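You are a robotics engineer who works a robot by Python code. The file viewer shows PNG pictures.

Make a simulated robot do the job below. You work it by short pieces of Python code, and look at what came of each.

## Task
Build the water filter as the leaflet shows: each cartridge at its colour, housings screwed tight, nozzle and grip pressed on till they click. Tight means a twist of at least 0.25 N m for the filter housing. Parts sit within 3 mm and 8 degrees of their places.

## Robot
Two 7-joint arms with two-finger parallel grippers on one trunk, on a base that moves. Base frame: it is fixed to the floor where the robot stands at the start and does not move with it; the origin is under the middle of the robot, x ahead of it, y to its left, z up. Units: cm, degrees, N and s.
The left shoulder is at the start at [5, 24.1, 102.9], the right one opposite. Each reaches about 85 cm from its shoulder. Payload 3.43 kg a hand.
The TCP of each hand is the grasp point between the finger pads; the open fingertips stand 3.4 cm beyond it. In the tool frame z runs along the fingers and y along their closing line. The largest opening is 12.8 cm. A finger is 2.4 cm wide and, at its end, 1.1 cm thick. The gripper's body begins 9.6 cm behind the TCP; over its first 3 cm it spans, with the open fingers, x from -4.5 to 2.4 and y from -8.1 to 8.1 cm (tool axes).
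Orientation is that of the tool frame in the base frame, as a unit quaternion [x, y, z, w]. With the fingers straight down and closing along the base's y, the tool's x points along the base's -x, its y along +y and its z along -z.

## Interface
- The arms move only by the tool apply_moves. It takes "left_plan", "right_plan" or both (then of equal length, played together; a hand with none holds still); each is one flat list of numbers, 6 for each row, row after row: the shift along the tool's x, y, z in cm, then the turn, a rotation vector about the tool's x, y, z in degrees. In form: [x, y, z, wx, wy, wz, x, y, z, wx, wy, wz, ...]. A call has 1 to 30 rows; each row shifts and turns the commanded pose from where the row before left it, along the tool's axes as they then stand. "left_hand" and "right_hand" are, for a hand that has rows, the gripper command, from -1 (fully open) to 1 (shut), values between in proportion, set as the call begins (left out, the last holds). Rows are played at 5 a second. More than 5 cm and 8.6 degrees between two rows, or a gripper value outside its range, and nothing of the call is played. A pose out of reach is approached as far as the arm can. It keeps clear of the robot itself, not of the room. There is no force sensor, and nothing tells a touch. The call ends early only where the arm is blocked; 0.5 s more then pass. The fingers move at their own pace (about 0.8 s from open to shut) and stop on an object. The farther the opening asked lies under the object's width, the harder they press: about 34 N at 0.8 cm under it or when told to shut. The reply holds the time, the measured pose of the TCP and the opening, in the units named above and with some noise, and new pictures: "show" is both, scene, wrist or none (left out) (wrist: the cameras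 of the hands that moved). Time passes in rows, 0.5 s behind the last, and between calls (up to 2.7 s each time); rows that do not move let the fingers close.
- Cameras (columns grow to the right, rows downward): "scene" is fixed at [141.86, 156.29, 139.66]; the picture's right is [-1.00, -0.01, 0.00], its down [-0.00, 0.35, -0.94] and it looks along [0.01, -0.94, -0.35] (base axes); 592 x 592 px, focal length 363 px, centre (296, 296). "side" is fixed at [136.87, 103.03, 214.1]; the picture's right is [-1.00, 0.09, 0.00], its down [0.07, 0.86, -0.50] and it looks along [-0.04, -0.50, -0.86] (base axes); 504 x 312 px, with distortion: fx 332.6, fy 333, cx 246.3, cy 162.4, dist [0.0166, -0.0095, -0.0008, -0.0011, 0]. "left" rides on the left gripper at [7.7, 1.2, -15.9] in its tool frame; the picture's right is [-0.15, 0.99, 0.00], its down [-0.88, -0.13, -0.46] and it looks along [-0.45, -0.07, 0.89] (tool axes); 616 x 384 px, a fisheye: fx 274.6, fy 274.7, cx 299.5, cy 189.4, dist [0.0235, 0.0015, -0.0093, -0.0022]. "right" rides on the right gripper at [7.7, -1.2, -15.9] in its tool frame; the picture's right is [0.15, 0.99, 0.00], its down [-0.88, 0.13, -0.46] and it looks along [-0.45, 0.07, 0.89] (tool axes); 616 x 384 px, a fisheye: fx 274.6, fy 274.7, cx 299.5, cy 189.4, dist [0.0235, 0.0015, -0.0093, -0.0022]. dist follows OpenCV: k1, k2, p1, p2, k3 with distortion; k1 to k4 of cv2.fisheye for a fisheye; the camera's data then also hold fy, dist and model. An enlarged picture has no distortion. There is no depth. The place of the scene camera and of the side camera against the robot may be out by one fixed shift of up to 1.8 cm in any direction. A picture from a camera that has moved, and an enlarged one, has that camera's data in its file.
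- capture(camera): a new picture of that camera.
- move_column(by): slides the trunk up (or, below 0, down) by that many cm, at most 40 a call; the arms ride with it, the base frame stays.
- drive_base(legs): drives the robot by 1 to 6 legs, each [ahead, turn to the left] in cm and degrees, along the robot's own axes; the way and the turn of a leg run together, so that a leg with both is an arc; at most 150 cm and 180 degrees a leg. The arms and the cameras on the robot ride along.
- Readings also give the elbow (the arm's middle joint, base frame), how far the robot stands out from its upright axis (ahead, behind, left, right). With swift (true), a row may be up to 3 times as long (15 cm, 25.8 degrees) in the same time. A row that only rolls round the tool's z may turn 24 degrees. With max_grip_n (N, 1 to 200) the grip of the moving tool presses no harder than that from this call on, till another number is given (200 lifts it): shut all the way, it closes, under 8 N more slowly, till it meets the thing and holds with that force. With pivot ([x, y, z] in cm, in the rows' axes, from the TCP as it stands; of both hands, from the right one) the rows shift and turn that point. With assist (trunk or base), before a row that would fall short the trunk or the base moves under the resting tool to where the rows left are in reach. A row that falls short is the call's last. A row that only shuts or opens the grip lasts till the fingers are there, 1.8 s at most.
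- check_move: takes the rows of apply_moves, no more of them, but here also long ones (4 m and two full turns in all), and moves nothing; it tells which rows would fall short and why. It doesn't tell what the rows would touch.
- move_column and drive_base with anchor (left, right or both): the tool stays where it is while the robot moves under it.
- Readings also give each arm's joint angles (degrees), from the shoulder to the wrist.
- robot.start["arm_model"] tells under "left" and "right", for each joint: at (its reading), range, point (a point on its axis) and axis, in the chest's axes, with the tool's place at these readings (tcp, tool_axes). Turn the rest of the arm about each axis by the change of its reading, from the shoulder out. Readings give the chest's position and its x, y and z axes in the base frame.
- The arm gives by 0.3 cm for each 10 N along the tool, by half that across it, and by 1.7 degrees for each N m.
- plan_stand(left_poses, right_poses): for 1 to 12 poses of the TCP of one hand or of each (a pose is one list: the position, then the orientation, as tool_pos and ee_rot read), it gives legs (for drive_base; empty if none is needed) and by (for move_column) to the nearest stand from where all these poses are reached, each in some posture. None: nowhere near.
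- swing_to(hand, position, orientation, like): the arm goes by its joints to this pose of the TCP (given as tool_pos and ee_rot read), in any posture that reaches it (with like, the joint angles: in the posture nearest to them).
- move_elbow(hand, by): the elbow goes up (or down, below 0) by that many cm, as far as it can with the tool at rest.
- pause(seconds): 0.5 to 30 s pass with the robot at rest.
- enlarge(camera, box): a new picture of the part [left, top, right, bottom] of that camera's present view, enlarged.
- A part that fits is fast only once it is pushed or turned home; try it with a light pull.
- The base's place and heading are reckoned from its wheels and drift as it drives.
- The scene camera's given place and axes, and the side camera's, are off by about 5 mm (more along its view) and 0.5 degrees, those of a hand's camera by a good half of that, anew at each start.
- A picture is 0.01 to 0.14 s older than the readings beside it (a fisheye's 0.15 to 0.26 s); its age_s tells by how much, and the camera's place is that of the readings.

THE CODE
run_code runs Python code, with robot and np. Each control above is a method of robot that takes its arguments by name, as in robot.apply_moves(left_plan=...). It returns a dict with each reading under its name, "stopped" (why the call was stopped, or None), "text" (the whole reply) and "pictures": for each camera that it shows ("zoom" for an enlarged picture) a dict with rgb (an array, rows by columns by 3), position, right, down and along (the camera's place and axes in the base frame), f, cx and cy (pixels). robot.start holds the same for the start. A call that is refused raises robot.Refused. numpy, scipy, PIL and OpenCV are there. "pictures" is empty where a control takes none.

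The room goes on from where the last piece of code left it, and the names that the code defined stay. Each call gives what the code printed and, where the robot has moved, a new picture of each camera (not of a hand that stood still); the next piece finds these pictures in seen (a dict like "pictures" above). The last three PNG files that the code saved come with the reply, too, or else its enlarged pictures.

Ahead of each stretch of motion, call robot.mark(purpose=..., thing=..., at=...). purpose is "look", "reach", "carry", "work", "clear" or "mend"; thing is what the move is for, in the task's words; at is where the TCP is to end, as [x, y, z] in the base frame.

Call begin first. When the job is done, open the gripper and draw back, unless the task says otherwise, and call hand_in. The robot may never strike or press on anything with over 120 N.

Request:
begin()

```text
The code runs in /workdir/runs/start0.
t: 0.0
left_tool_pos: [52.48, 23.23, 102.38]
left_ee_rot: [0.0, 1.0, 0.0, -0.001]
left_gripper_width: 12.81
left_joint angles: [112.8, 32.2, -84.3, 68.0, -77.9, 113.5, -140.6]
left_elbow: [30.25, 38.87, 113.74]
right_tool_pos: [35.42, -11.36, 107.09]
right_ee_rot: [0.0, 1.0, -0.001, 0.0]
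right_gripper_width: 12.79
right_joint angles: [118.9, 28.9, -72.5, 97.6, -57.6, 115.2, -99.8]
right_elbow: [29.47, -37.36, 117.09]
trunk travel left (down, up): [-20.0, 20.1]
robot x, y, heading: [-0.2, 0.65, 0.1]
stands out: [57.3, 28.0, 45.4, 44.1]
chest position: [-0.04, -0.09, 102.89]
chest axes: [[1.0, 0.0, 0.0], [0.0, 1.0, 0.0], [0.0, 0.0, 1.0]]
at 0 s; pictures: scene, right, left, side
```

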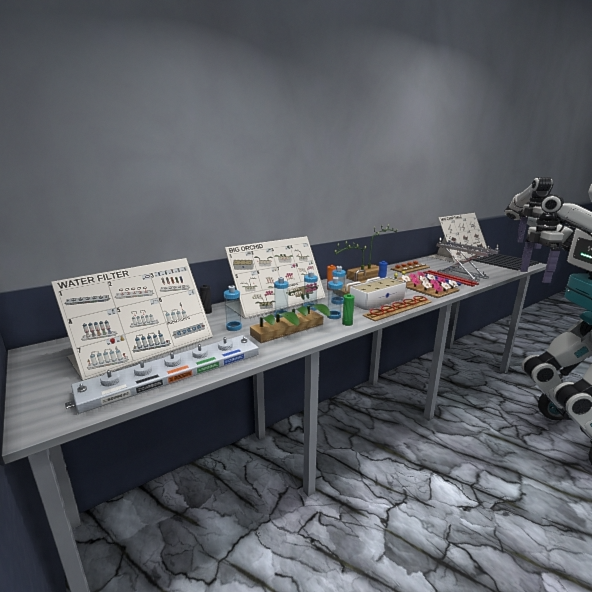

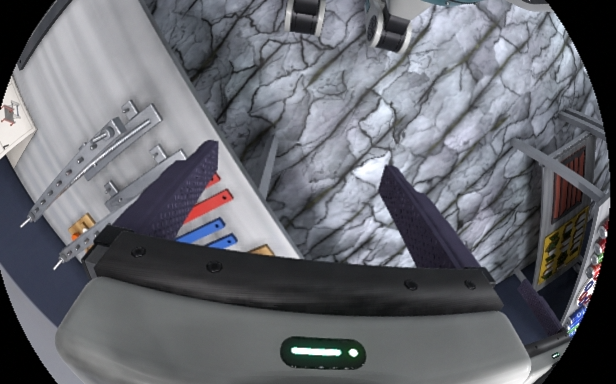

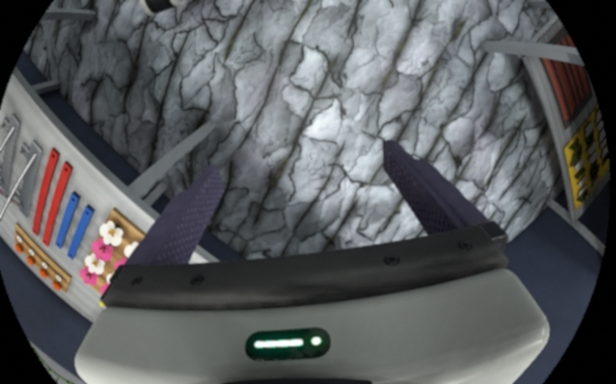

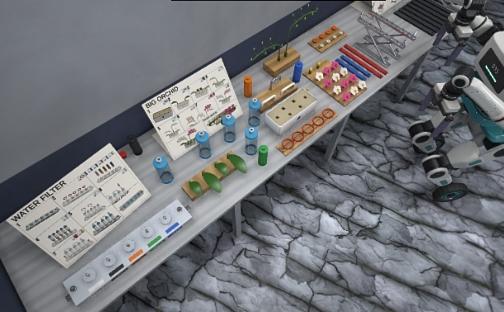

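```python
import json
from PIL import Image
print(robot.start.keys())
print(robot.start['arm_model'])
r=robot.enlarge(camera='scene',box=[45,250,215,390])
Image.fromarray(r['pictures']['zoom']['rgb']).save('a.png')
print({k:(v if k!='rgb' else v.shape) for k,v in r['pictures']['zoom'].items()})
r=robot.enlarge(camera='side',box=[0,135,160,275])
Image.fromarray(r['pictures']['zoom']['rgb']).save('b.png')
r=robot.enlarge(camera='side',box=[100,50,320,220])
Image.fromarray(r['pictures']['zoom']['rgb']).save('c.png')
```

```text
dict_keys(['stopped', 'text', 't', 'left_tool_pos', 'left_ee_rot', 'left_gripper_width', 'left_joint angles', 'left_elbow', 'right_tool_pos', 'right_ee_rot', 'right_gripper_width', 'right_joint angles', 'right_elbow', 'trunk travel left (down, up)', 'robot x, y, heading', 'stands out', 'chest position', 'chest axes', 'pictures', 'arm_model'])
{'left': {'at': [112.81, 32.21, -84.3, 68.0, -77.86, 113.46, -140.63], 'range': [[-66.0, 170.0], [-23.0, 147.0], [-147.0, 147.0], [2.0, 144.0], [-164.0, 164.0], [-115.0, 115.0], [-172.0, 172.0]], 'point': [[5.0, 17.68, 0.0], [5.0, 24.12, 0.0], [12.25, 29.07, 3.05], [30.08, 38.95, 10.76], [38.0, 35.0, 14.97], [52.48, 23.15, 23.1], [52.48, 23.15, 17.6]], 'axis': [[0.0, -1.0, 0.0], [-0.3877, 0.0, 0.9218], [-0.7799, -0.533, -0.3281], [0.4346, -0.084, -0.8967], [-0.7098, 0.5809, -0.3984], [0.6333, 0.7739, 0.0], [-0.0003, 0.0002, 1.0]], 'slides': [False, False, False, False, False, False, False], 'tcp': [52.49, 23.14, -0.5], 'tool_axes': [[-1.0, -0.0014, -0.0003], [-0.0014, 1.0, -0.0002], [0.0003, -0.0002, -1.0]]}, 'right': {'at': [118.92, 28.9, -72.49, 97.65, -57.64, 115.16, -99.77], 'range': [[-66.0, 170.0], [-23.0, 147.0], [-147.0, 147.0], [2.0, 144.0], [-164.0, 164.0], [-115.0, 115.0], [-172.0, 172.0]], 'point':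 [[5.0, -17.67, 0.0], [5.0, -24.11, 0.0], [12.13, -28.61, 3.94], [29.27, -37.43, 14.1], [32.33, -29.6, 19.15], [35.47, -11.41, 27.83], [35.47, -11.41, 22.33]], 'axis': [[0.0, -1.0, 0.0], [0.4836, 0.0, -0.8753], [0.7663, -0.4833, 0.4234], [-0.5885, -0.2634, 0.7644], [0.1536, 0.8918, 0.4256], [-0.9855, 0.1698, 0.0], [0.0001, 0.0004, -1.0]], 'slides': [False, False, False, False, False, False, False], 'tcp': [35.47, -11.4, 4.23], 'tool_axes': [[-1.0, 0.0001, -0.0001], [0.0001, 1.0, 0.0004], [0.0001, 0.0004, -1.0]]}}
{'position': array([141.86, 156.29, 139.66]), 'right': array([-0.9999, -0.0101,  0.    ]), 'down': array([-0.0035,  0.3505, -0.9366]), 'along': array([ 0.0095, -0.9365, -0.3505]), 'f': 1264.3, 'cx': 874.1, 'cy': 212.4, 'age_s': 0.094, 'rgb': (592, 592, 3)}
at 0 s; pictures: a.png, b.png, c.png
```

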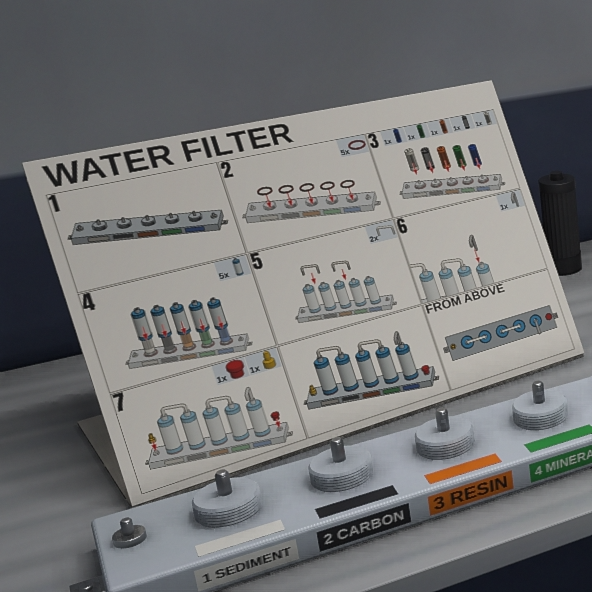

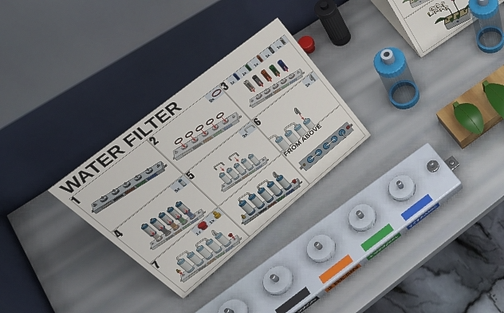

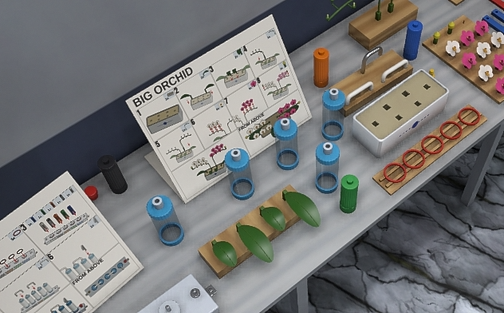

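```python
def zoom(cam,box,name):
    r=robot.enlarge(camera=cam,box=box)
    p=r['pictures']['zoom']
    Image.fromarray(p['rgb']).save(name)
    return p
zoom('scene',[105,270,200,335],'a.png')
zoom('scene',[60,315,150,385],'b.png')
zoom('scene',[125,305,215,375],'c.png')
```

```text
at 0 s; pictures: a.png, b.png, c.png
```

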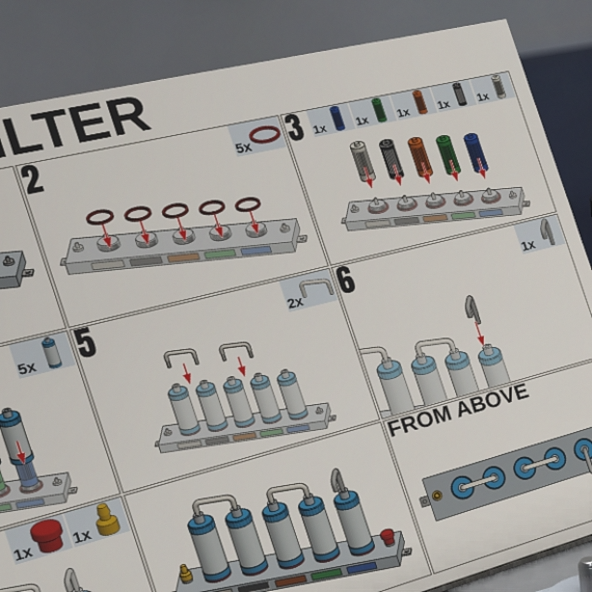

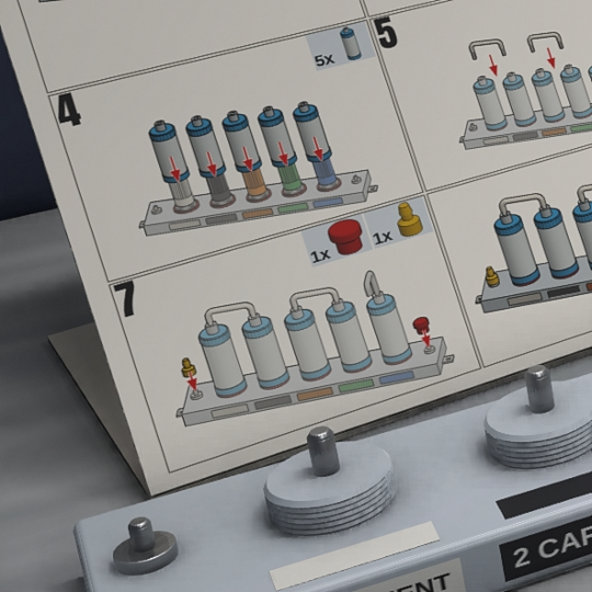

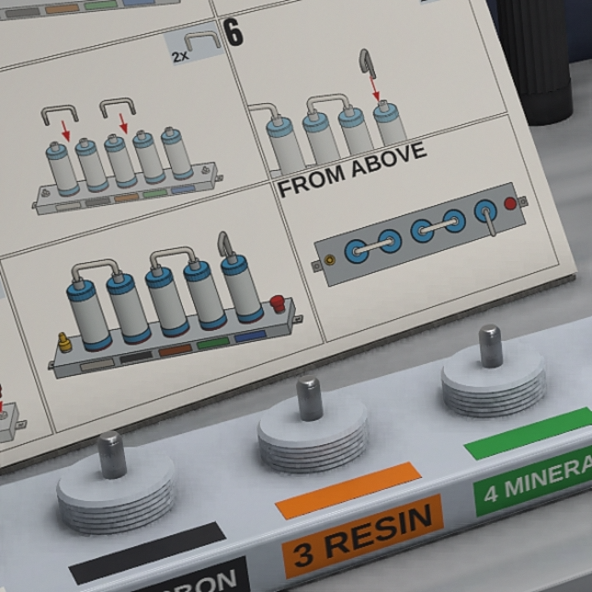

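```python
zoom('scene',[180,250,290,360],'a.png')
zoom('scene',[270,250,370,350],'b.png')
zoom('scene',[335,240,445,330],'c.png')
```

```text
at 0 s; pictures: a.png, b.png, c.png
```

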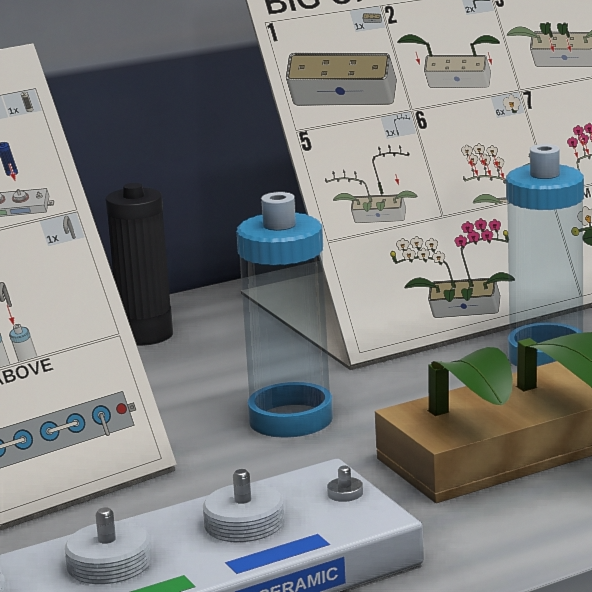

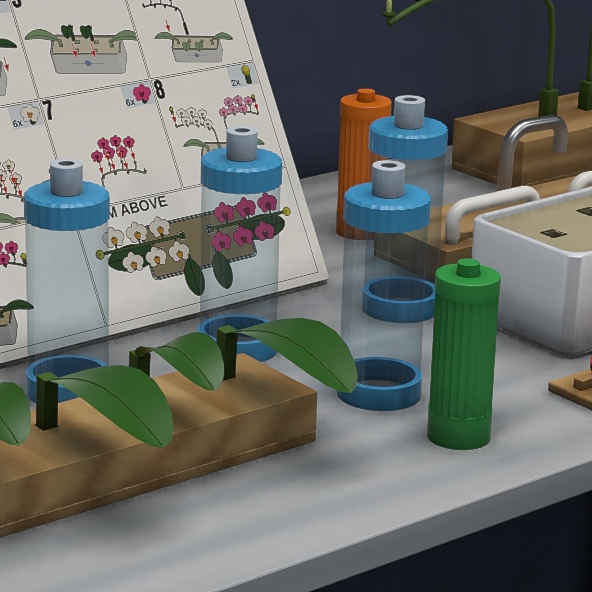

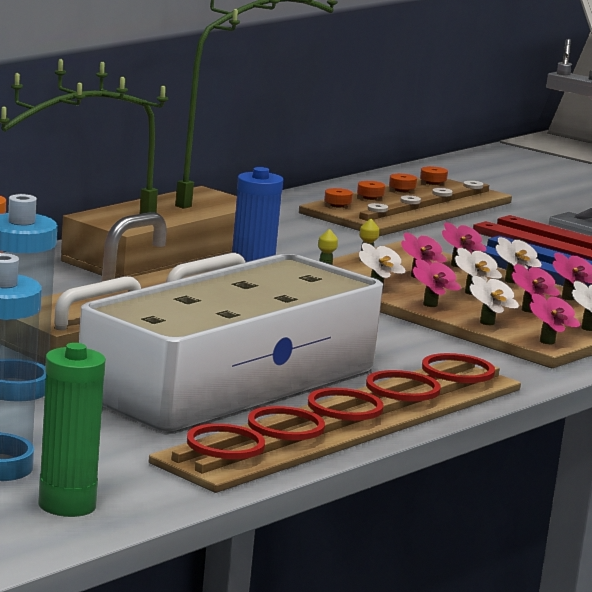

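```python
zoom('side',[100,115,210,205],'a.png')
zoom('side',[190,70,290,170],'b.png')
zoom('side',[240,55,350,160],'c.png')
```

```text
at 0 s; pictures: a.png, b.png, c.png
```

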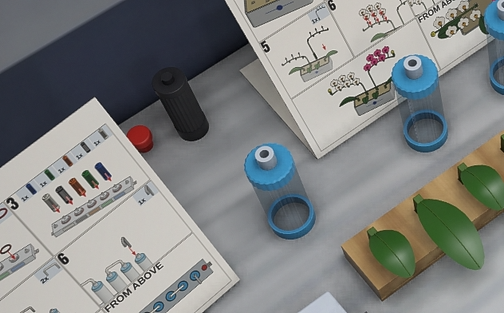

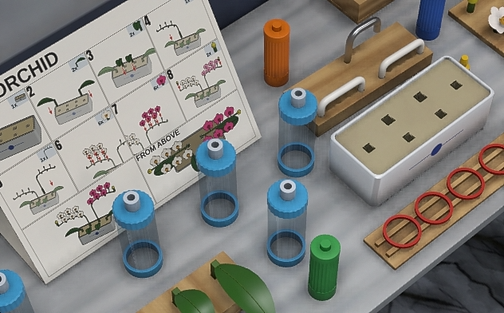

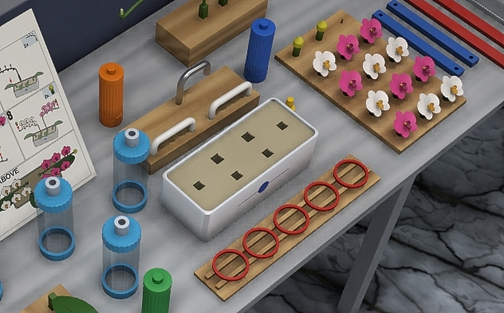

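```python
zoom('side',[300,0,460,110],'a.png')
zoom('side',[0,170,200,312],'b.png')
zoom('scene',[400,200,560,320],'c.png')
```

```text
at 0 s; pictures: a.png, b.png, c.png
```

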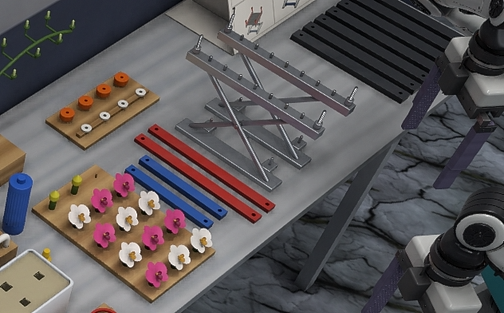

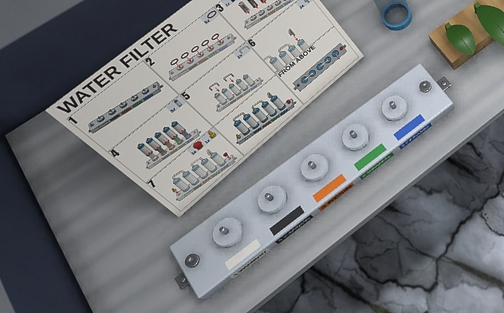

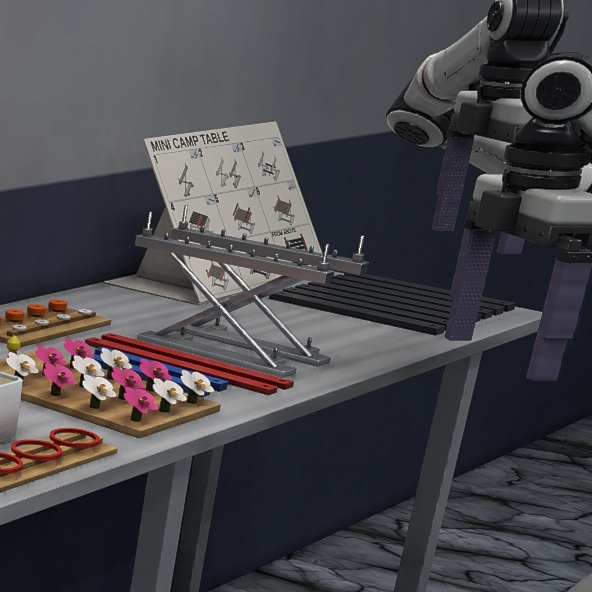

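```python
import cv2
from scipy.spatial.transform import Rotation as Rot
np.set_printoptions(precision=2,suppress=True,linewidth=160)
for k,p in robot.start['pictures'].items():
    print(k,{a:(b if a!='rgb' else b.shape) for a,b in p.items()})
def ray(p,u,v):
    fx=p['f']; fy=p.get('fy',fx)
    if 'dist' in p and p['dist'] is not None:
        K=np.array([[fx,0,p['cx']],[0,fy,p['cy']],[0,0,1.]])
        pt=np.array([[[u,v]]],float)
        if 'fish' in str(p.get('model','')):
            x,y=cv2.fisheye.undistortPoints(pt,K,np.array(p['dist'],float))[0,0]
        else:
            x,y=cv2.undistortPoints(pt,K,np.array(p['dist'],float))[0,0]
    else:
        x=(u-p['cx'])/fx; y=(v-p['cy'])/fy
    d=x*np.array(p['right'])+y*np.array(p['down'])+np.array(p['along'])
    return np.array(p['position'],float),d/np.linalg.norm(d)
def proj(p,X):
    X=np.atleast_2d(np.array(X,float))
    R=np.array([p['right'],p['down'],p['along']],float)
    c=(X-np.array(p['position']))@R.T
    fx=p['f']; fy=p.get('fy',fx)
    x=c[:,0]/c[:,2]; y=c[:,1]/c[:,2]
    if 'dist' in p and p['dist'] is not None:
        d=p['dist']
        if 'fish' in str(p.get('model','')):
            r=np.hypot(c[:,0],c[:,1]); th=np.arctan2(r,c[:,2])
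            thd=th*(1+d[0]*th**2+d[1]*th**4+d[2]*th**6+d[3]*th**8)
            x=c[:,0]/np.maximum(r,1e-9)*thd; y=c[:,1]/np.maximum(r,1e-9)*thd
        else:
            r2=x*x+y*y; k=1+d[0]*r2+d[1]*r2**2+d[4]*r2**3
            x,y=x*k+2*d[2]*x*y+d[3]*(r2+2*x*x), y*k+d[2]*(r2+2*y*y)+2*d[3]*x*y
    return np.c_[fx*x+p['cx'],fy*y+p['cy']]
def tri(*rays):
    A=np.zeros((3,3));b=np.zeros(3)
    for o,d in rays:
        M=np.eye(3)-np.outer(d,d);A+=M;b+=M@o
    X=np.linalg.solve(A,b)
    return X,[float(np.linalg.norm(np.cross(X-o,d))) for o,d in rays]
def onz(p,u,v,z):
    o,d=ray(p,u,v); return o+d*(z-o[2])/d[2]
Z={}
Z['s1']=zoom('scene',[180,250,290,360],'a.png')
Z['s2']=zoom('scene',[270,250,370,350],'a.png')
Z['s3']=zoom('scene',[335,240,445,330],'a.png')
Z['s4']=zoom('scene',[45,250,215,390],'a.png')
Z['d1']=zoom('side',[100,115,210,205],'a.png')
Z['d2']=zoom('side',[190,70,290,170],'a.png')
Z['d3']=zoom('side',[240,55,350,160],'a.png')
Z['d4']=zoom('side',[0,170,200,312],'a.png')
import os
os.remove('a.png')
P={
'black_top':(('s1',134,188),('d1',167,75)),
'h1_top':(('s1',278,197),('d1',265,154)),
'h2_top':(('s2',66,164),('d2',131,198)),
'h3_top':(('s2',242,131),('d2',214,147)),
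'h4_top':(('s2',388,165),('d2',288,186)),
'h5_top':(('s2',410,99),('d2',298,94)),
'green_top':(('s2',467,262),('d2',324,241)),
'orange_top':(('s2',366,91),('d2',277,22)),
'blue_top':(('s3',261,169),('d3',264,20)),
'ring1':(('s3',226,439),('d3',231,264)),
'ring2':(('s3',286,421),('d3',261,241)),
'ring3':(('s3',345,402),('d3',291,218)),
'ring4':(('s3',403,384),('d3',321,195)),
'ring5':(('s3',458,366),('d3',351,173)),
'pin0':(('s4',126,519),('d4',190,259)),
'pin1':(('s4',223,473),('d4',225,230)),
'pin2':(('s4',338,440),('d4',269,197)),
'pin3':(('s4',443,411),('d4',311,165)),
'pin4':(('s4',539,382),('d4',352,134)),
'pin5':(('s1',241,471),('d4',392,104)),
'pin6':(('s1',345,467),('d4',424,84)),
'leafcorner':(('s1',174,466),('d1',239,283)),
'leaftop':(('s1',34,45),('d1',95,98)),
'orchcorner':(('s1',352,364),('d1',318,158)),
'rackcorner':(('s3',216,490),('d3',225,302)),
}
W={}
for k,(a,b) in P.items():
    X,e=tri(ray(Z[a[0]],*a[1:]),ray(Z[b[0]],*b[1:]));W[k]=X
    print(k,X,np.round(e,2))
```

```text
scene {'position': array([141.86, 156.29, 139.66]), 'right': array([-1.  , -0.01,  0.  ]), 'down': array([-0.  ,  0.35, -0.94]), 'along': array([ 0.01, -0.94, -0.35]), 'f': 363.0, 'cx': 296.0, 'cy': 296.0, 'age_s': 0.094, 'rgb': (592, 592, 3)}
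right {'position': array([ 27.77, -12.55, 122.97]), 'right': array([-0.15,  0.99,  0.  ]), 'down': array([0.88, 0.13, 0.46]), 'along': array([ 0.45,  0.07, -0.89]), 'f': 274.6, 'cx': 299.5, 'cy': 189.4, 'fy': 274.7, 'dist': array([ 0.02,  0.  , -0.01, -0.  ]), 'model': 'fisheye', 'age_s': 0.231, 'rgb': (384, 616, 3)}
left {'position': array([ 44.87,  24.23, 118.33]), 'right': array([ 0.14,  0.99, -0.  ]), 'down': array([ 0.88, -0.13,  0.46]), 'along': array([ 0.45, -0.07, -0.89]), 'f': 274.6, 'cx': 299.5, 'cy': 189.4, 'fy': 274.7, 'dist': array([ 0.02,  0.  , -0.01, -0.  ]), 'model': 'fisheye', 'age_s': 0.196, 'rgb': (384, 616, 3)}
side {'position': array([136.87, 103.03, 214.1 ]), 'right': array([-1.  ,  0.09,  0.  ]), 'down': array([ 0.07,  0.86, -0.5 ]), 'along': array([-0.04, -0.5 , -0.86]), 'f': 332.6, 'cx': 246.3, 'cy': 162.4, 'fy': 333.0, 'dist': array([ 0.02, -0.01, -0.  , -0.  ,  0.  ]), 'model': 'radial', 'age_s': 0.1, 'rgb': (312, 504, 3)}
black_top [181.08  14.17  91.23] [0.02 0.02]
h1_top [166.8   30.13  96.04] [0.03 0.03]
h2_top [149.17  18.38  95.8 ] [0.01 0.01]
h3_top [137.17  10.51  95.79] [0.06 0.06]
h4_top [127.43  18.14  95.72] [0.08 0.08]
h5_top [124.34   1.65  95.64] [0.01 0.01]
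green_top [122.83  24.76  91.23] [0.02 0.02]
orange_top [125.79 -17.71  90.81] [0.07 0.07]
blue_top [ 98.34 -26.42  90.57] [0.08 0.08]
ring1 [109.6   17.22  80.84] [0.09 0.09]
ring2 [104.03  13.08  80.66] [0.08 0.08]
ring3 [98.32  8.93 80.63] [0.07 0.07]
ring4 [92.42  4.59 80.52] [0.06 0.06]
ring5 [86.52  0.44 80.57] [0.12 0.12]
pin0 [198.88  75.81  84.67] [0.11 0.11]
pin1 [193.11  71.93  86.27] [0.16 0.16]
pin2 [186.29  66.96  86.3 ] [0.06 0.06]
pin3 [179.54  61.87  86.15] [0.05 0.05]
pin4 [172.66  56.84  86.27] [0.07 0.07]
pin5 [165.84  51.67  86.13] [0.03 0.03]
pin6 [160.35  47.41  84.27] [0. 0.]
leafcorner [173.23  39.09  80.05] [0. 0.]
leaftop [183.45  27.29 105.97] [0.09 0.09]
orchcorner [163.8   21.23  79.63] [0.02 0.02]
rackcorner [111.35  23.26  79.27] [0.15 0.15]
at 0 s; pictures: 022_zoom.png, 023_zoom.png, 024_zoom.png
```

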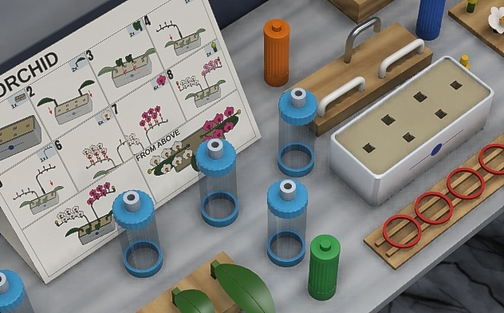

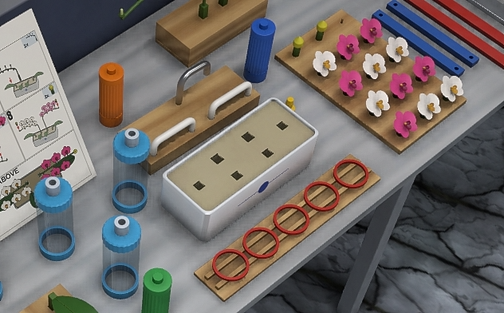

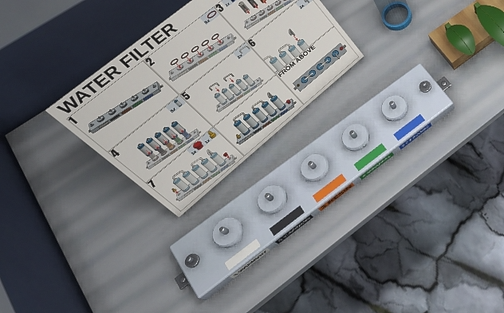

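```python
pins=np.array([W['pin%d'%i] for i in range(1,6)])
e=pins[0]-pins[-1]; ang=np.degrees(np.arctan2(e[1],e[0])); print(ang,np.linalg.norm(e)/4)
e=W['ring1']-W['ring5']; print(np.degrees(np.arctan2(e[1],e[0])),np.linalg.norm(e)/4)
TH=ang-90
RT=Rot.from_euler('z',TH,degrees=True).as_matrix()
OT=np.array([*W['pin3'][:2],0])
def toT(X): return (np.array(X,float)-OT)@RT
def toB(X): return np.array(X,float)@RT.T+OT
for k in W: print(k,toT(W[k]))
print('robot',toT([0,0,0]))
def ortho(p,z,xr,yr,s,name=None,grid=10):
    xs=np.arange(xr[1],xr[0],-1/s); ys=np.arange(yr[1],yr[0],-1/s)
    Yg,Xg=np.meshgrid(ys,xs)
    pts=toB(np.c_[Xg.ravel(),Yg.ravel(),np.full(Xg.size,z)])
    uv=proj(p,pts).astype(np.float32)
    im=cv2.remap(p['rgb'],uv[:,0].reshape(Xg.shape),uv[:,1].reshape(Xg.shape),cv2.INTER_CUBIC)
    im=np.ascontiguousarray(im)
    if grid:
        for x in np.arange(np.ceil(xr[0]/grid)*grid,xr[1],grid):
            r=int(round((xr[1]-x)*s)); cv2.line(im,(0,r),(8,r),(255,255,0),1); cv2.putText(im,'%g'%x,(9,r+4),0,0.35,(255,255,0),1)
        for y in np.arange(np.ceil(yr[0]/grid)*grid,yr[1],grid):
            c=int(round((yr[1]-y)*s)); cv2.line(im,(c,0),(c,8),(255,255,0),1); cv2.putText(im,'%g'%y,(c-10,20),0,0.35,(255,255,0),1)
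    if name: Image.fromarray(im).save(name)
    return im
p=robot.enlarge(camera='side',box=[0,0,504,312])['pictures']['zoom']
ortho(robot.start['pictures']['side'],79.3,(-60,70),(-230,70),5,'a.png');
ortho(robot.start['pictures']['scene'],0,(-160,70),(-260,70),4,'b.png');
```

```text
36.61227613130828 8.494253409016608
36.02357310228714 7.133559351660614
black_top [ 39.21 -27.22  91.23]
h1_top [ 17.89 -29.16  96.04]
h2_top [ 16.79 -50.32  95.8 ]
h3_top [ 15.96 -64.64  95.79]
h4_top [  4.03 -67.91  95.72]
h5_top [ 15.43 -80.23  95.64]
green_top [ -4.03 -67.66  91.23]
orange_top [ 31.83 -90.61  90.81]
blue_top [  22.45 -117.84   90.57]
ring1 [ -5.87 -82.77  80.84]
ring2 [ -5.87 -89.71  80.66]
ring3 [ -5.94 -96.77  80.63]
ring4 [  -5.98 -104.09   80.52]
ring5 [  -6.17 -111.3    80.57]
pin0 [ 0.35 23.83 84.67]
pin1 [ 0.02 16.89 86.27]
pin2 [-0.06  8.45 86.3 ]
pin3 [ 0.    0.   86.15]
pin4 [-0.06 -8.52 86.27]
pin5 [  0.02 -17.08  86.13]
pin6 [  0.17 -24.04  84.27]
leafcorner [ 14.52 -18.66  80.05]
leaftop [ 30.09 -17.49 105.97]
orchcorner [ 23.24 -36.87  79.63]
rackcorner [ -9.67 -77.76  79.27]
robot [ -57.41 -181.02    0.  ]
at 0 s; pictures: a.png, b.png
```

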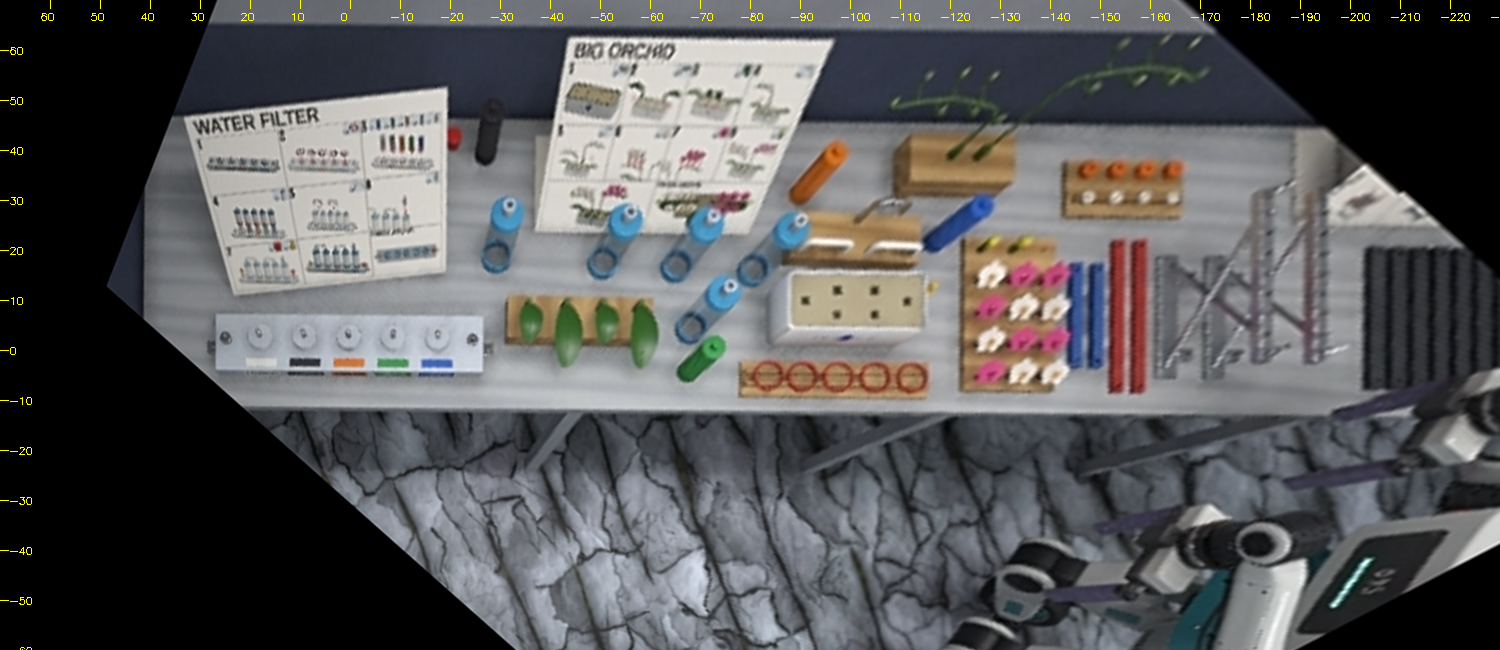

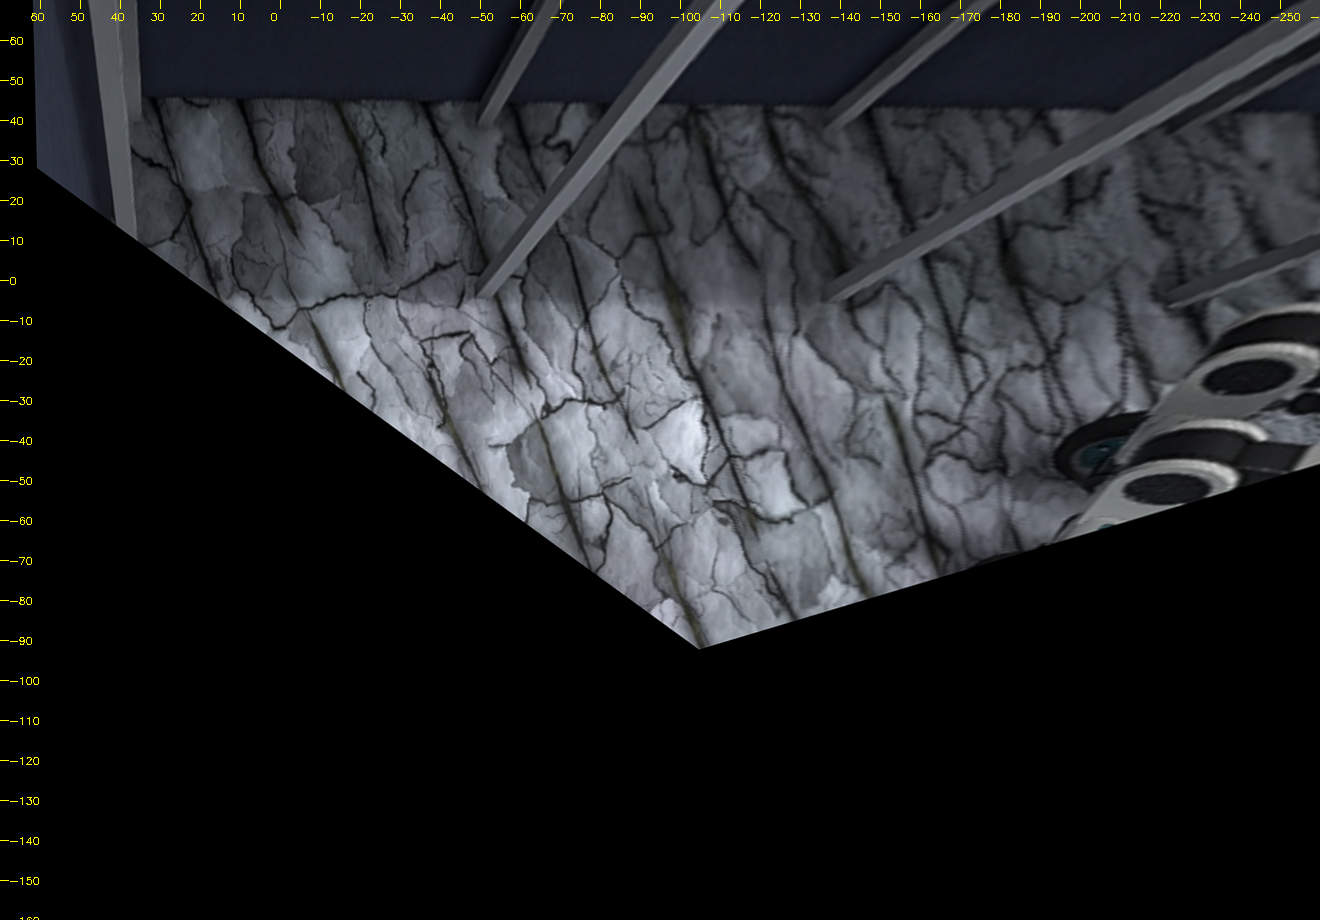

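```python
Z['r1']=zoom('scene',[400,270,592,470],'a.png')
Z['r2']=zoom('side',[380,0,504,220],'b.png')
Z['r3']=zoom('right',[200,0,500,120],'c.png')
print(toT(robot.start['pictures']['scene']['position']),toT(robot.start['pictures']['side']['position']))
r=robot.check_move(right_plan=[0,-30,0,0,0,0, 30,-30,0,0,0,-60, 40,20,0,0,0,0])
print(r['text'])
print(r.keys())
```

```text
[-98.26  26.06 139.66] [-58.48  -9.71 214.1 ]
right hand would fall short: row 2, 3 (row 2: joint 1, 6 at its end (1 is at the shoulder); short by 40.8 cm and 57.0 degrees; no clear posture reaches the last pose from here; with assist the robot looks for a place from which the rows are in reach)
dict_keys(['stopped', 'text', 'right hand would fall short', 'pictures'])
at 0 s; pictures: scene, side, a.png, b.png, c.png
```

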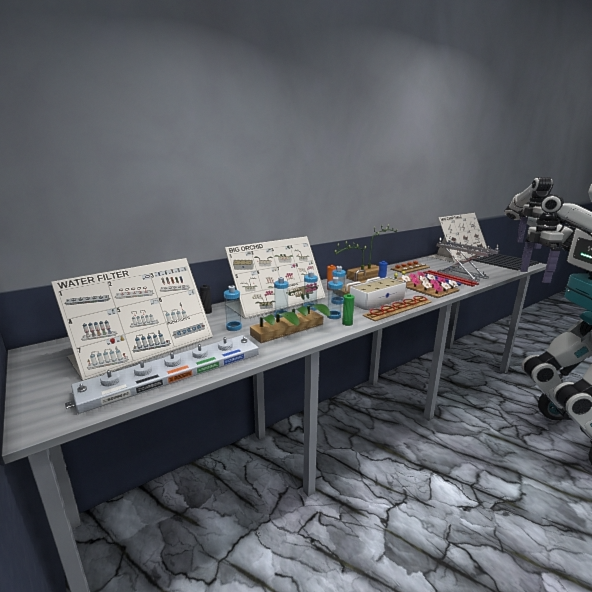

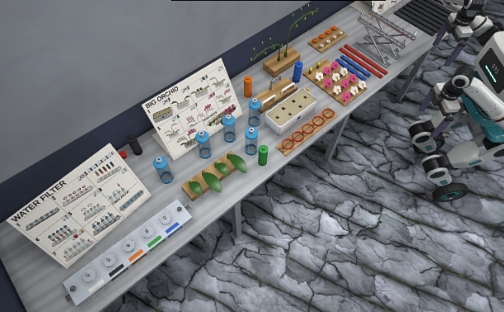

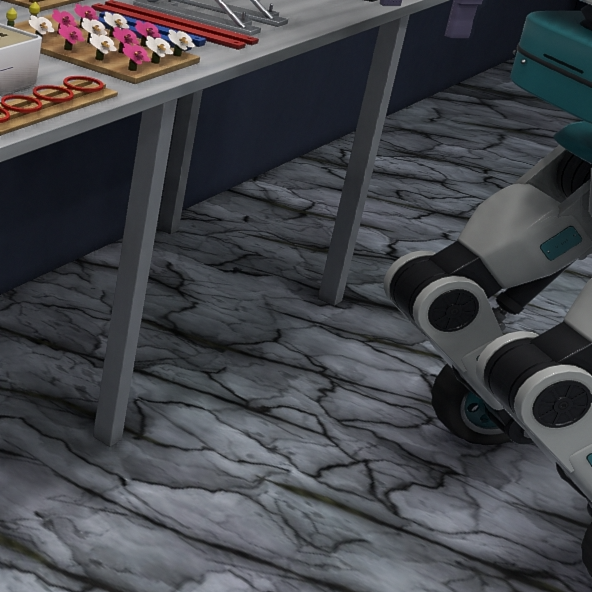

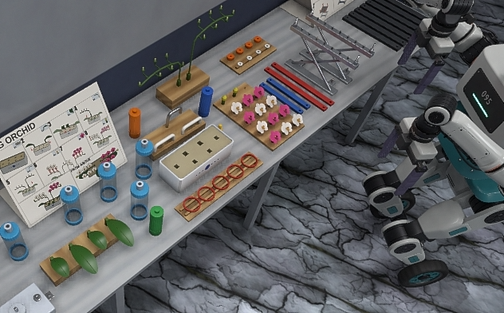

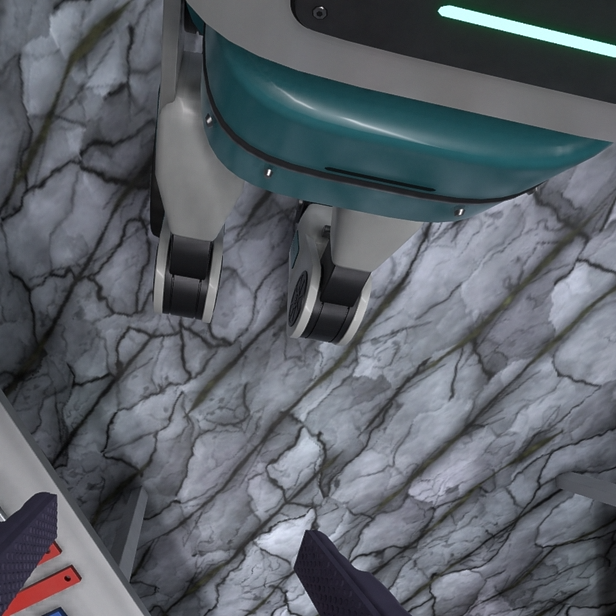

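```python
AM=robot.start['arm_model']
def rotm(a,deg):
    return Rot.from_rotvec(np.array(a,float)/np.linalg.norm(a)*np.radians(deg)).as_matrix()
def fk(h,q,full=False):
    m=AM[h]; R=np.eye(3); t=np.zeros(3); pts=[];axs=[]
    for i in range(7):
        p=np.array(m['point'][i]); a=np.array(m['axis'][i])
        pts.append(R@p+t); axs.append(R@a)
        Ri=rotm(a,q[i]-m['at'][i])
        t=R@(p-Ri@p)+t; R=R@Ri
    T=R@np.array(m['tcp'])+t; Rt=R@np.array(m['tool_axes']).T
    return (T,Rt,np.array(pts),np.array(axs)) if full else (T,Rt)
for q in ([0,0,0,0,0,0,0],[90,0,0,0,0,0,0],[90,90,0,0,0,0,0],[0,0,0,90,0,0,0]):
    T,R,pts,axs=fk('right',q,True); print(q,T,'\n',pts,'\n',R)
from scipy.optimize import least_squares
def ik(h,P,R,q0,wz=0.002,freeroll=False):
    lo,hi=np.array(AM[h]['range']).T
    q0=np.clip(q0,lo+.1,hi-.1)
    def f(q):
        T,Rt=fk(h,q)
        if freeroll: er=(Rt[:,2]-R[:,2])*30
        else: er=Rot.from_matrix(Rt@R.T).as_rotvec()*30
        return np.r_[T-P,er,wz*(q-q0)]
    s=least_squares(f,q0,bounds=(lo,hi))
    return s.x,np.linalg.norm(f(s.x)[:6])
print(onz(Z['r2'],421,287,2), onz(Z['r1'],478,442,0))
for u,v in [(186,318),(325,342)]: print(onz(Z['r3'],u,v,38))
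for u,v in [(268,190),(215,145),(459,220),(560,180)]: print(onz(Z['r3'],u,v,80))
```

```text
[0, 0, 0, 0, 0, 0, 0] [  5.01 -24.1  -84.6 ] 
 [[  5.   -17.67   0.  ]
 [  5.   -24.11   0.  ]
 [  5.   -24.11  -9.31]
 [  7.   -24.12 -31.  ]
 [  5.   -24.11 -40.61]
 [  5.01 -24.11 -61.  ]
 [  5.01 -24.11 -66.5 ]] 
 [[-1. -0.  0.]
 [-0.  1.  0.]
 [-0.  0. -1.]]
[90, 0, 0, 0, 0, 0, 0] [ 89.6  -24.1    0.01] 
 [[  5.   -17.67   0.  ]
 [  5.   -24.11   0.  ]
 [ 14.31 -24.11   0.  ]
 [ 36.   -24.12   2.  ]
 [ 45.61 -24.11   0.  ]
 [ 66.   -24.11   0.01]
 [ 71.5  -24.11   0.01]] 
 [[ 0. -0.  1.]
 [-0.  1.  0.]
 [-1. -0.  0.]]
[90, 90, 0, 0, 0, 0, 0] [   5.01 -108.71    0.01] 
 [[  5.   -17.67   0.  ]
 [  5.   -24.11   0.  ]
 [  5.   -33.42   0.  ]
 [  4.99 -55.11   2.  ]
 [  5.   -64.72   0.  ]
 [  5.   -85.11   0.  ]
 [  5.   -90.61   0.01]] 
 [[ 0.  1.  0.]
 [-0.  0. -1.]
 [-1.  0.  0.]]
[0, 0, 0, 90, 0, 0, 0] [ 60.6 -24.1 -33. ] 
 [[  5.   -17.67   0.  ]
 [  5.   -24.11   0.  ]
 [  5.   -24.11  -9.31]
 [  7.   -24.12 -31.  ]
 [ 16.6  -24.11 -33.  ]
 [ 37.   -24.11 -33.  ]
 [ 42.5  -24.11 -32.99]] 
 [[ 0. -0.  1.]
 [-0.  1.  0.]
 [-1. -0.  0.]]
[-9.78 23.47  2.  ] [ -4.54 -15.95   0.  ]
[ 20.13 -12.05  38.  ]
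[20.05 14.31 38.  ]
[14.08 -7.04 80.  ]
[ 12.08 -11.86  80.  ]
[13.55  9.4  80.  ]
[ 9.95 16.36 80.  ]
at 0 s; pictures: none, as the robot has not moved
```

```python
def arm_solutions(h,P,R,n=72):
    # analytic sweep over the elbow swivel; chest frame; returns joint sets (may be out of range)
    sg=1 if h=='right' else -1
    P=np.array(P,float)*[1,sg,1]
    M=np.diag([1,sg,1.]); R=M@R@M
    S=np.array([5,-24.11,0]); Wp=P-23.6*R[:,2]
    d=np.linalg.norm(Wp-S)
    a=np.hypot(31,2); b=np.hypot(30,2)
    if d>a+b-1e-6 or d<abs(a-b): return np.zeros((0,7))
    g=np.arccos((d*d-a*a-b*b)/(2*a*b)); q4=g-np.arctan2(2,31)-np.arctan2(2,30)
    R4=Rot.from_rotvec([0,-q4,0]).as_matrix()
    w0=np.array([2,0,-31])+R4@np.array([-2,0,-30])
    u=(Wp-S)/d
    R0=Rot.align_vectors([u],[w0/np.linalg.norm(w0)])[0]
    out=[]
    for phi in np.linspace(0,2*np.pi,n,endpoint=False):
        Rs=Rot.from_rotvec(u*phi)*R0
        e=Rs.as_euler('YXZ',degrees=True)
        for e_ in (e,np.array([e[0]+180,180-e[1],e[2]+180])):
            Rw=(Rs.as_matrix()@R4).T@R@np.diag([-1,1,-1.])
            w=Rot.from_matrix(Rw).as_euler('ZYZ',degrees=True)
            for w_ in (w,np.array([w[0]+180,-w[1],w[2]+180])):
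                q=np.r_[e_,np.degrees(q4),w_]*SGN
                out.append((q+180)%360-180)
    return np.array(out)
T,R,pts,axs=fk('right',[0]*7,True); print(axs)
T,R,pts,axs=fk('left',[0]*7,True); print(axs,R)
```

```text
[[ 0. -1.  0.]
 [-1.  0. -0.]
 [ 0. -0. -1.]
 [-0. -1.  0.]
 [ 0. -0. -1.]
 [-0. -1.  0.]
 [ 0.  0. -1.]]
[[ 0. -1.  0.]
 [ 1.  0.  0.]
 [-0.  0.  1.]
 [-0. -1.  0.]
 [-0.  0.  1.]
 [-0. -1.  0.]
 [ 0.  0.  1.]] [[-1.  0. -0.]
 [ 0.  1. -0.]
 [ 0. -0. -1.]]
at 0 s; pictures: none, as the robot has not moved
```

```python
SGN=np.array([-1,-1,-1,1,-1,-1,-1])
LO,HI=np.array(AM['right']['range']).T
import warnings; warnings.filterwarnings('ignore')
def arm_solutions(h,P,R,n=72):
    sg=1 if h=='right' else -1
    P=np.array(P,float)*[1,sg,1]
    M=np.diag([1,sg,1.]); R=M@R@M
    S=np.array([5,-24.11,0]); Wp=P-23.6*R[:,2]
    d=np.linalg.norm(Wp-S)
    a=np.hypot(31,2); b=np.hypot(30,2)
    if d>a+b-1e-6 or d<10: return np.zeros((0,7))
    g=np.arccos((d*d-a*a-b*b)/(2*a*b)); q4=g-np.arctan2(2,31)-np.arctan2(2,30)
    R4=Rot.from_rotvec([0,-q4,0])
    w0=np.array([2,0,-31])+R4.apply([-2,0,-30])
    u=(Wp-S)/d
    R0=Rot.align_vectors([u],[w0/np.linalg.norm(w0)])[0]
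    Rs=Rot.from_rotvec(np.outer(np.linspace(0,2*np.pi,n,endpoint=False),u))*R0
    e=Rs.as_euler('YXZ',degrees=True)
    w=((Rs*R4).inv()*Rot.from_matrix(R@np.diag([-1,1,-1.]))).as_euler('ZYZ',degrees=True)
    out=[]
    for e_ in (e,e*[1,-1,1]+180):
        for w_ in (w,w*[1,-1,1]+[180,0,180]):
            out.append(np.c_[e_,np.full(n,np.degrees(q4)),w_]*SGN)
    return (np.vstack(out)+180)%360-180
def margin(Q,j7=True):
    m=np.minimum(Q-LO,HI-Q)
    return m[:,:7 if j7 else 6].min(1)
def Rdown(yaw,tilt=0):
    # fingers down; yaw 0: camera on the near (-x) side, closing along y; tilt>0 leans fingers away from the camera side
    return Rot.from_euler('ZY',[yaw,-tilt],degrees=True).as_matrix()@np.diag([-1,1,-1.])
T,R=fk('right',AM['right']['at']); Q=arm_solutions('right',T,R,360); print(Q[np.argmin(np.abs(Q-AM['right']['at']).sum(1))])
T,R=fk('left',AM['left']['at']); Q=arm_solutions('left',T,R,360); print(Q[np.argmin(np.abs(Q-AM['left']['at']).sum(1))])
for dz in (5,-5,-15):
    print('wrist z - shoulder z',dz)
    ys=range(30,-91,-5)
    print('     '+' '.join('%3d'%y for y in ys))
    for x in range(65,-56,-10):
        s=''
        for y in ys:
            Q=arm_solutions('right',[x,y,dz-23.6],Rdown(0),36)
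            m=margin(Q,False).max() if len(Q) else -1
            s+=' %3d'%m if m>0 else '   .'
        print('%4d'%x+s)
```

```text
[ 120.83   21.81  -72.83   82.65  -61.43  119.5  -106.99]
[ 113.5    24.88  -84.44   52.98  -81.45  114.95 -148.87]
wrist z - shoulder z 5
      30  25  20  15  10   5   0  -5 -10 -15 -20 -25 -30 -35 -40 -45 -50 -55 -60 -65 -70 -75 -80 -85 -90
  65   .   .   .   .   .   .   .   .   .   0   8  10   7   .   .   .   .   .   .   .   .   .   .   .   .
  55   .   .   .   .   .   7  17  25  29  31  29  30  27  28  28  25  29  20   .   .   .   .   .   .   .
  45   .   .   .   .   8  18  26  33  34  31  32  28  29  26  26  25  25  32  33  29   .   .   .   .   .
  35   .   .   .   2  11  21  30  35  37  32  31  28  25  26  34  34  33  33  38  36  34  18   .   .   .
  25   .   .   .   .   8  17  27  26  19  14  11  10  12  16  21  28  32  36  41  42  39  35  16   .   .
  15   .   .   .   .   0   8  16  13   5   .   .   .   .   1   8  17  26  36  42  42  40  37  32   .   .
   5   .   .   .   .   .   .   5   9   .   .   .   .   .   .   3  12  22  33  39  39  37  35  33   .   .
  -5   .   .   .   .   .   .   .   0   3   .   .   .   .   1   8  17  26  35  36  37  32  29  31   .   .
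 -15   .   .   .   .   .   .   .   .   .   5  11  10  12   4  21  26  29  27  29  24  22  19  16   .   .
 -25   .   .   .   .   .   .   .   .   .   3  14  23  23  24  21  18  13  14  17  17  19  18   .   .   .
 -35   .   .   .   .   .   .   .   .   .   .   4  12  18  23  26  24  25  22  25  22   .   .   .   .   .
 -45   .   .   .   .   .   .   .   .   .   .   .   .   3   7  10  12  12   9   .   .   .   .   .   .   .
 -55   .   .   .   .   .   .   .   .   .   .   .   .   .   .   .   .   .   .   .   .   .   .   .   .   .
wrist z - shoulder z -5
      30  25  20  15  10   5   0  -5 -10 -15 -20 -25 -30 -35 -40 -45 -50 -55 -60 -65 -70 -75 -80 -85 -90
  65   .   .   .   .   .   .   .   .   .   0   8  10   7   .   .   .   .   .   .   .   .   .   .   .   .
  55   .   .   .   .   .   7  17  26  33  36  37  35  37  35  35  36  34  20   .   .   .   .   .   .   .
  45   .   .   .   .   8  18  27  34  36  39  35  37  36  35  37  33  35  36  36  30   .   .   .   .   .
  35   .   .   .   2  11  21  30  37  37  34  31  31  32  35  31  34  32  33  38  37  36  18   .   .   .
  25   .   .   .   .   8  17  26  26  19  14  11  10  12  16  21  28  37  42  42  44  45  41  16   .   .
  15   .   .   .   .   0   8  15  13   5   .   .   .   .   1   8  17  26  36  42  41  42  41  32   .   .
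   5   .   .   .   .   .   .   0   5   .   .   .   .   .   .   3  12  22  33  44  48  47  46  37   .   .
  -5   .   .   .   .   0   4   2   3   5   .   .   .   .   1   8  17  26  36  47  47  46  41  32   .   .
 -15   .   .   .   .   4   5   5   2   4   8  11  10  12   .  21  28  37  39  40  41  37  20  16   .   .
 -25   .   .   .   .   5   4   5   3   5   5  14  23  31  35  31  30  34  31  35  34  35  18   .   .   .
 -35   .   .   .   .   2   4   4   3   5   6   7  12  18  24  28  31  32  33  32  28   .   .   .   .   .
 -45   .   .   .   .   .   .   0   2   3   2   4   3   4   7  10  12  12   9   .   .   .   .   .   .   .
 -55   .   .   .   .   .   .   .   .   .   .   .   .   .   .   .   .   .   .   .   .   .   .   .   .   .
wrist z - shoulder z -15
      30  25  20  15  10   5   0  -5 -10 -15 -20 -25 -30 -35 -40 -45 -50 -55 -60 -65 -70 -75 -80 -85 -90
  65   .   .   .   .   .   .   .   .   .   .   .   .   .   .   .   .   .   .   .   .   .   .   .   .   .
  55   .   .   .   .   .   2  14  23  31  38  42  44  41  43  44  36  25   4   .   .   .   .   .   .   .
  45   .   .   .   .   6  16  25  34  41  41  44  43  43  45  46  44  46  47  38  19   .   .   .   .   .
  35   .   .   .   1  11  20  30  38  39  40  38  38  39  41  46  47  49  51  47  48  33   .   .   .   .
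  25   .   .   .   1  10  19  27  33  27  23  20  19  21  24  29  35  43  50  50  54  53  34   .   .   .
  15   .   .   .   .   7  14  21  22  15  10   6   5   7  11  17  25  33  37  39  42  46  46  22   .   .
   5   .   .   .   .   2   7  11  17  10   4   0   .   2   6  13  21  30  33  33  37  41  47  28   .   .
  -5   .   .   .   .   6  14  17  15  15  10   6   5   7  11  17  25  33  37  39  43  42  44  22   .   .
 -15   .   .   .   1  10  16  16  16  18  23  20  19  21  24   4  35  26  41  41  19  20  34   .   .   .
 -25   .   .   .   1  10  14  14  17  17  19  22  24  27  34  39  43  46  46  46  43  33   .   .   .   .
 -35   .   .   .   .   4  11  14  14  16  16  17  19  17  20  24  27  29  29  27  19   .   .   .   .   .
 -45   .   .   .   .   .   .   5   8   9   9   9  10   9   9   9   7   6   0   .   .   .   .   .   .   .
 -55   .   .   .   .   .   .   .   .   .   .   .   .   .   .   .   .   .   .   .   .   .   .   .   .   .
at 0 s; pictures: none, as the robot has not moved
```

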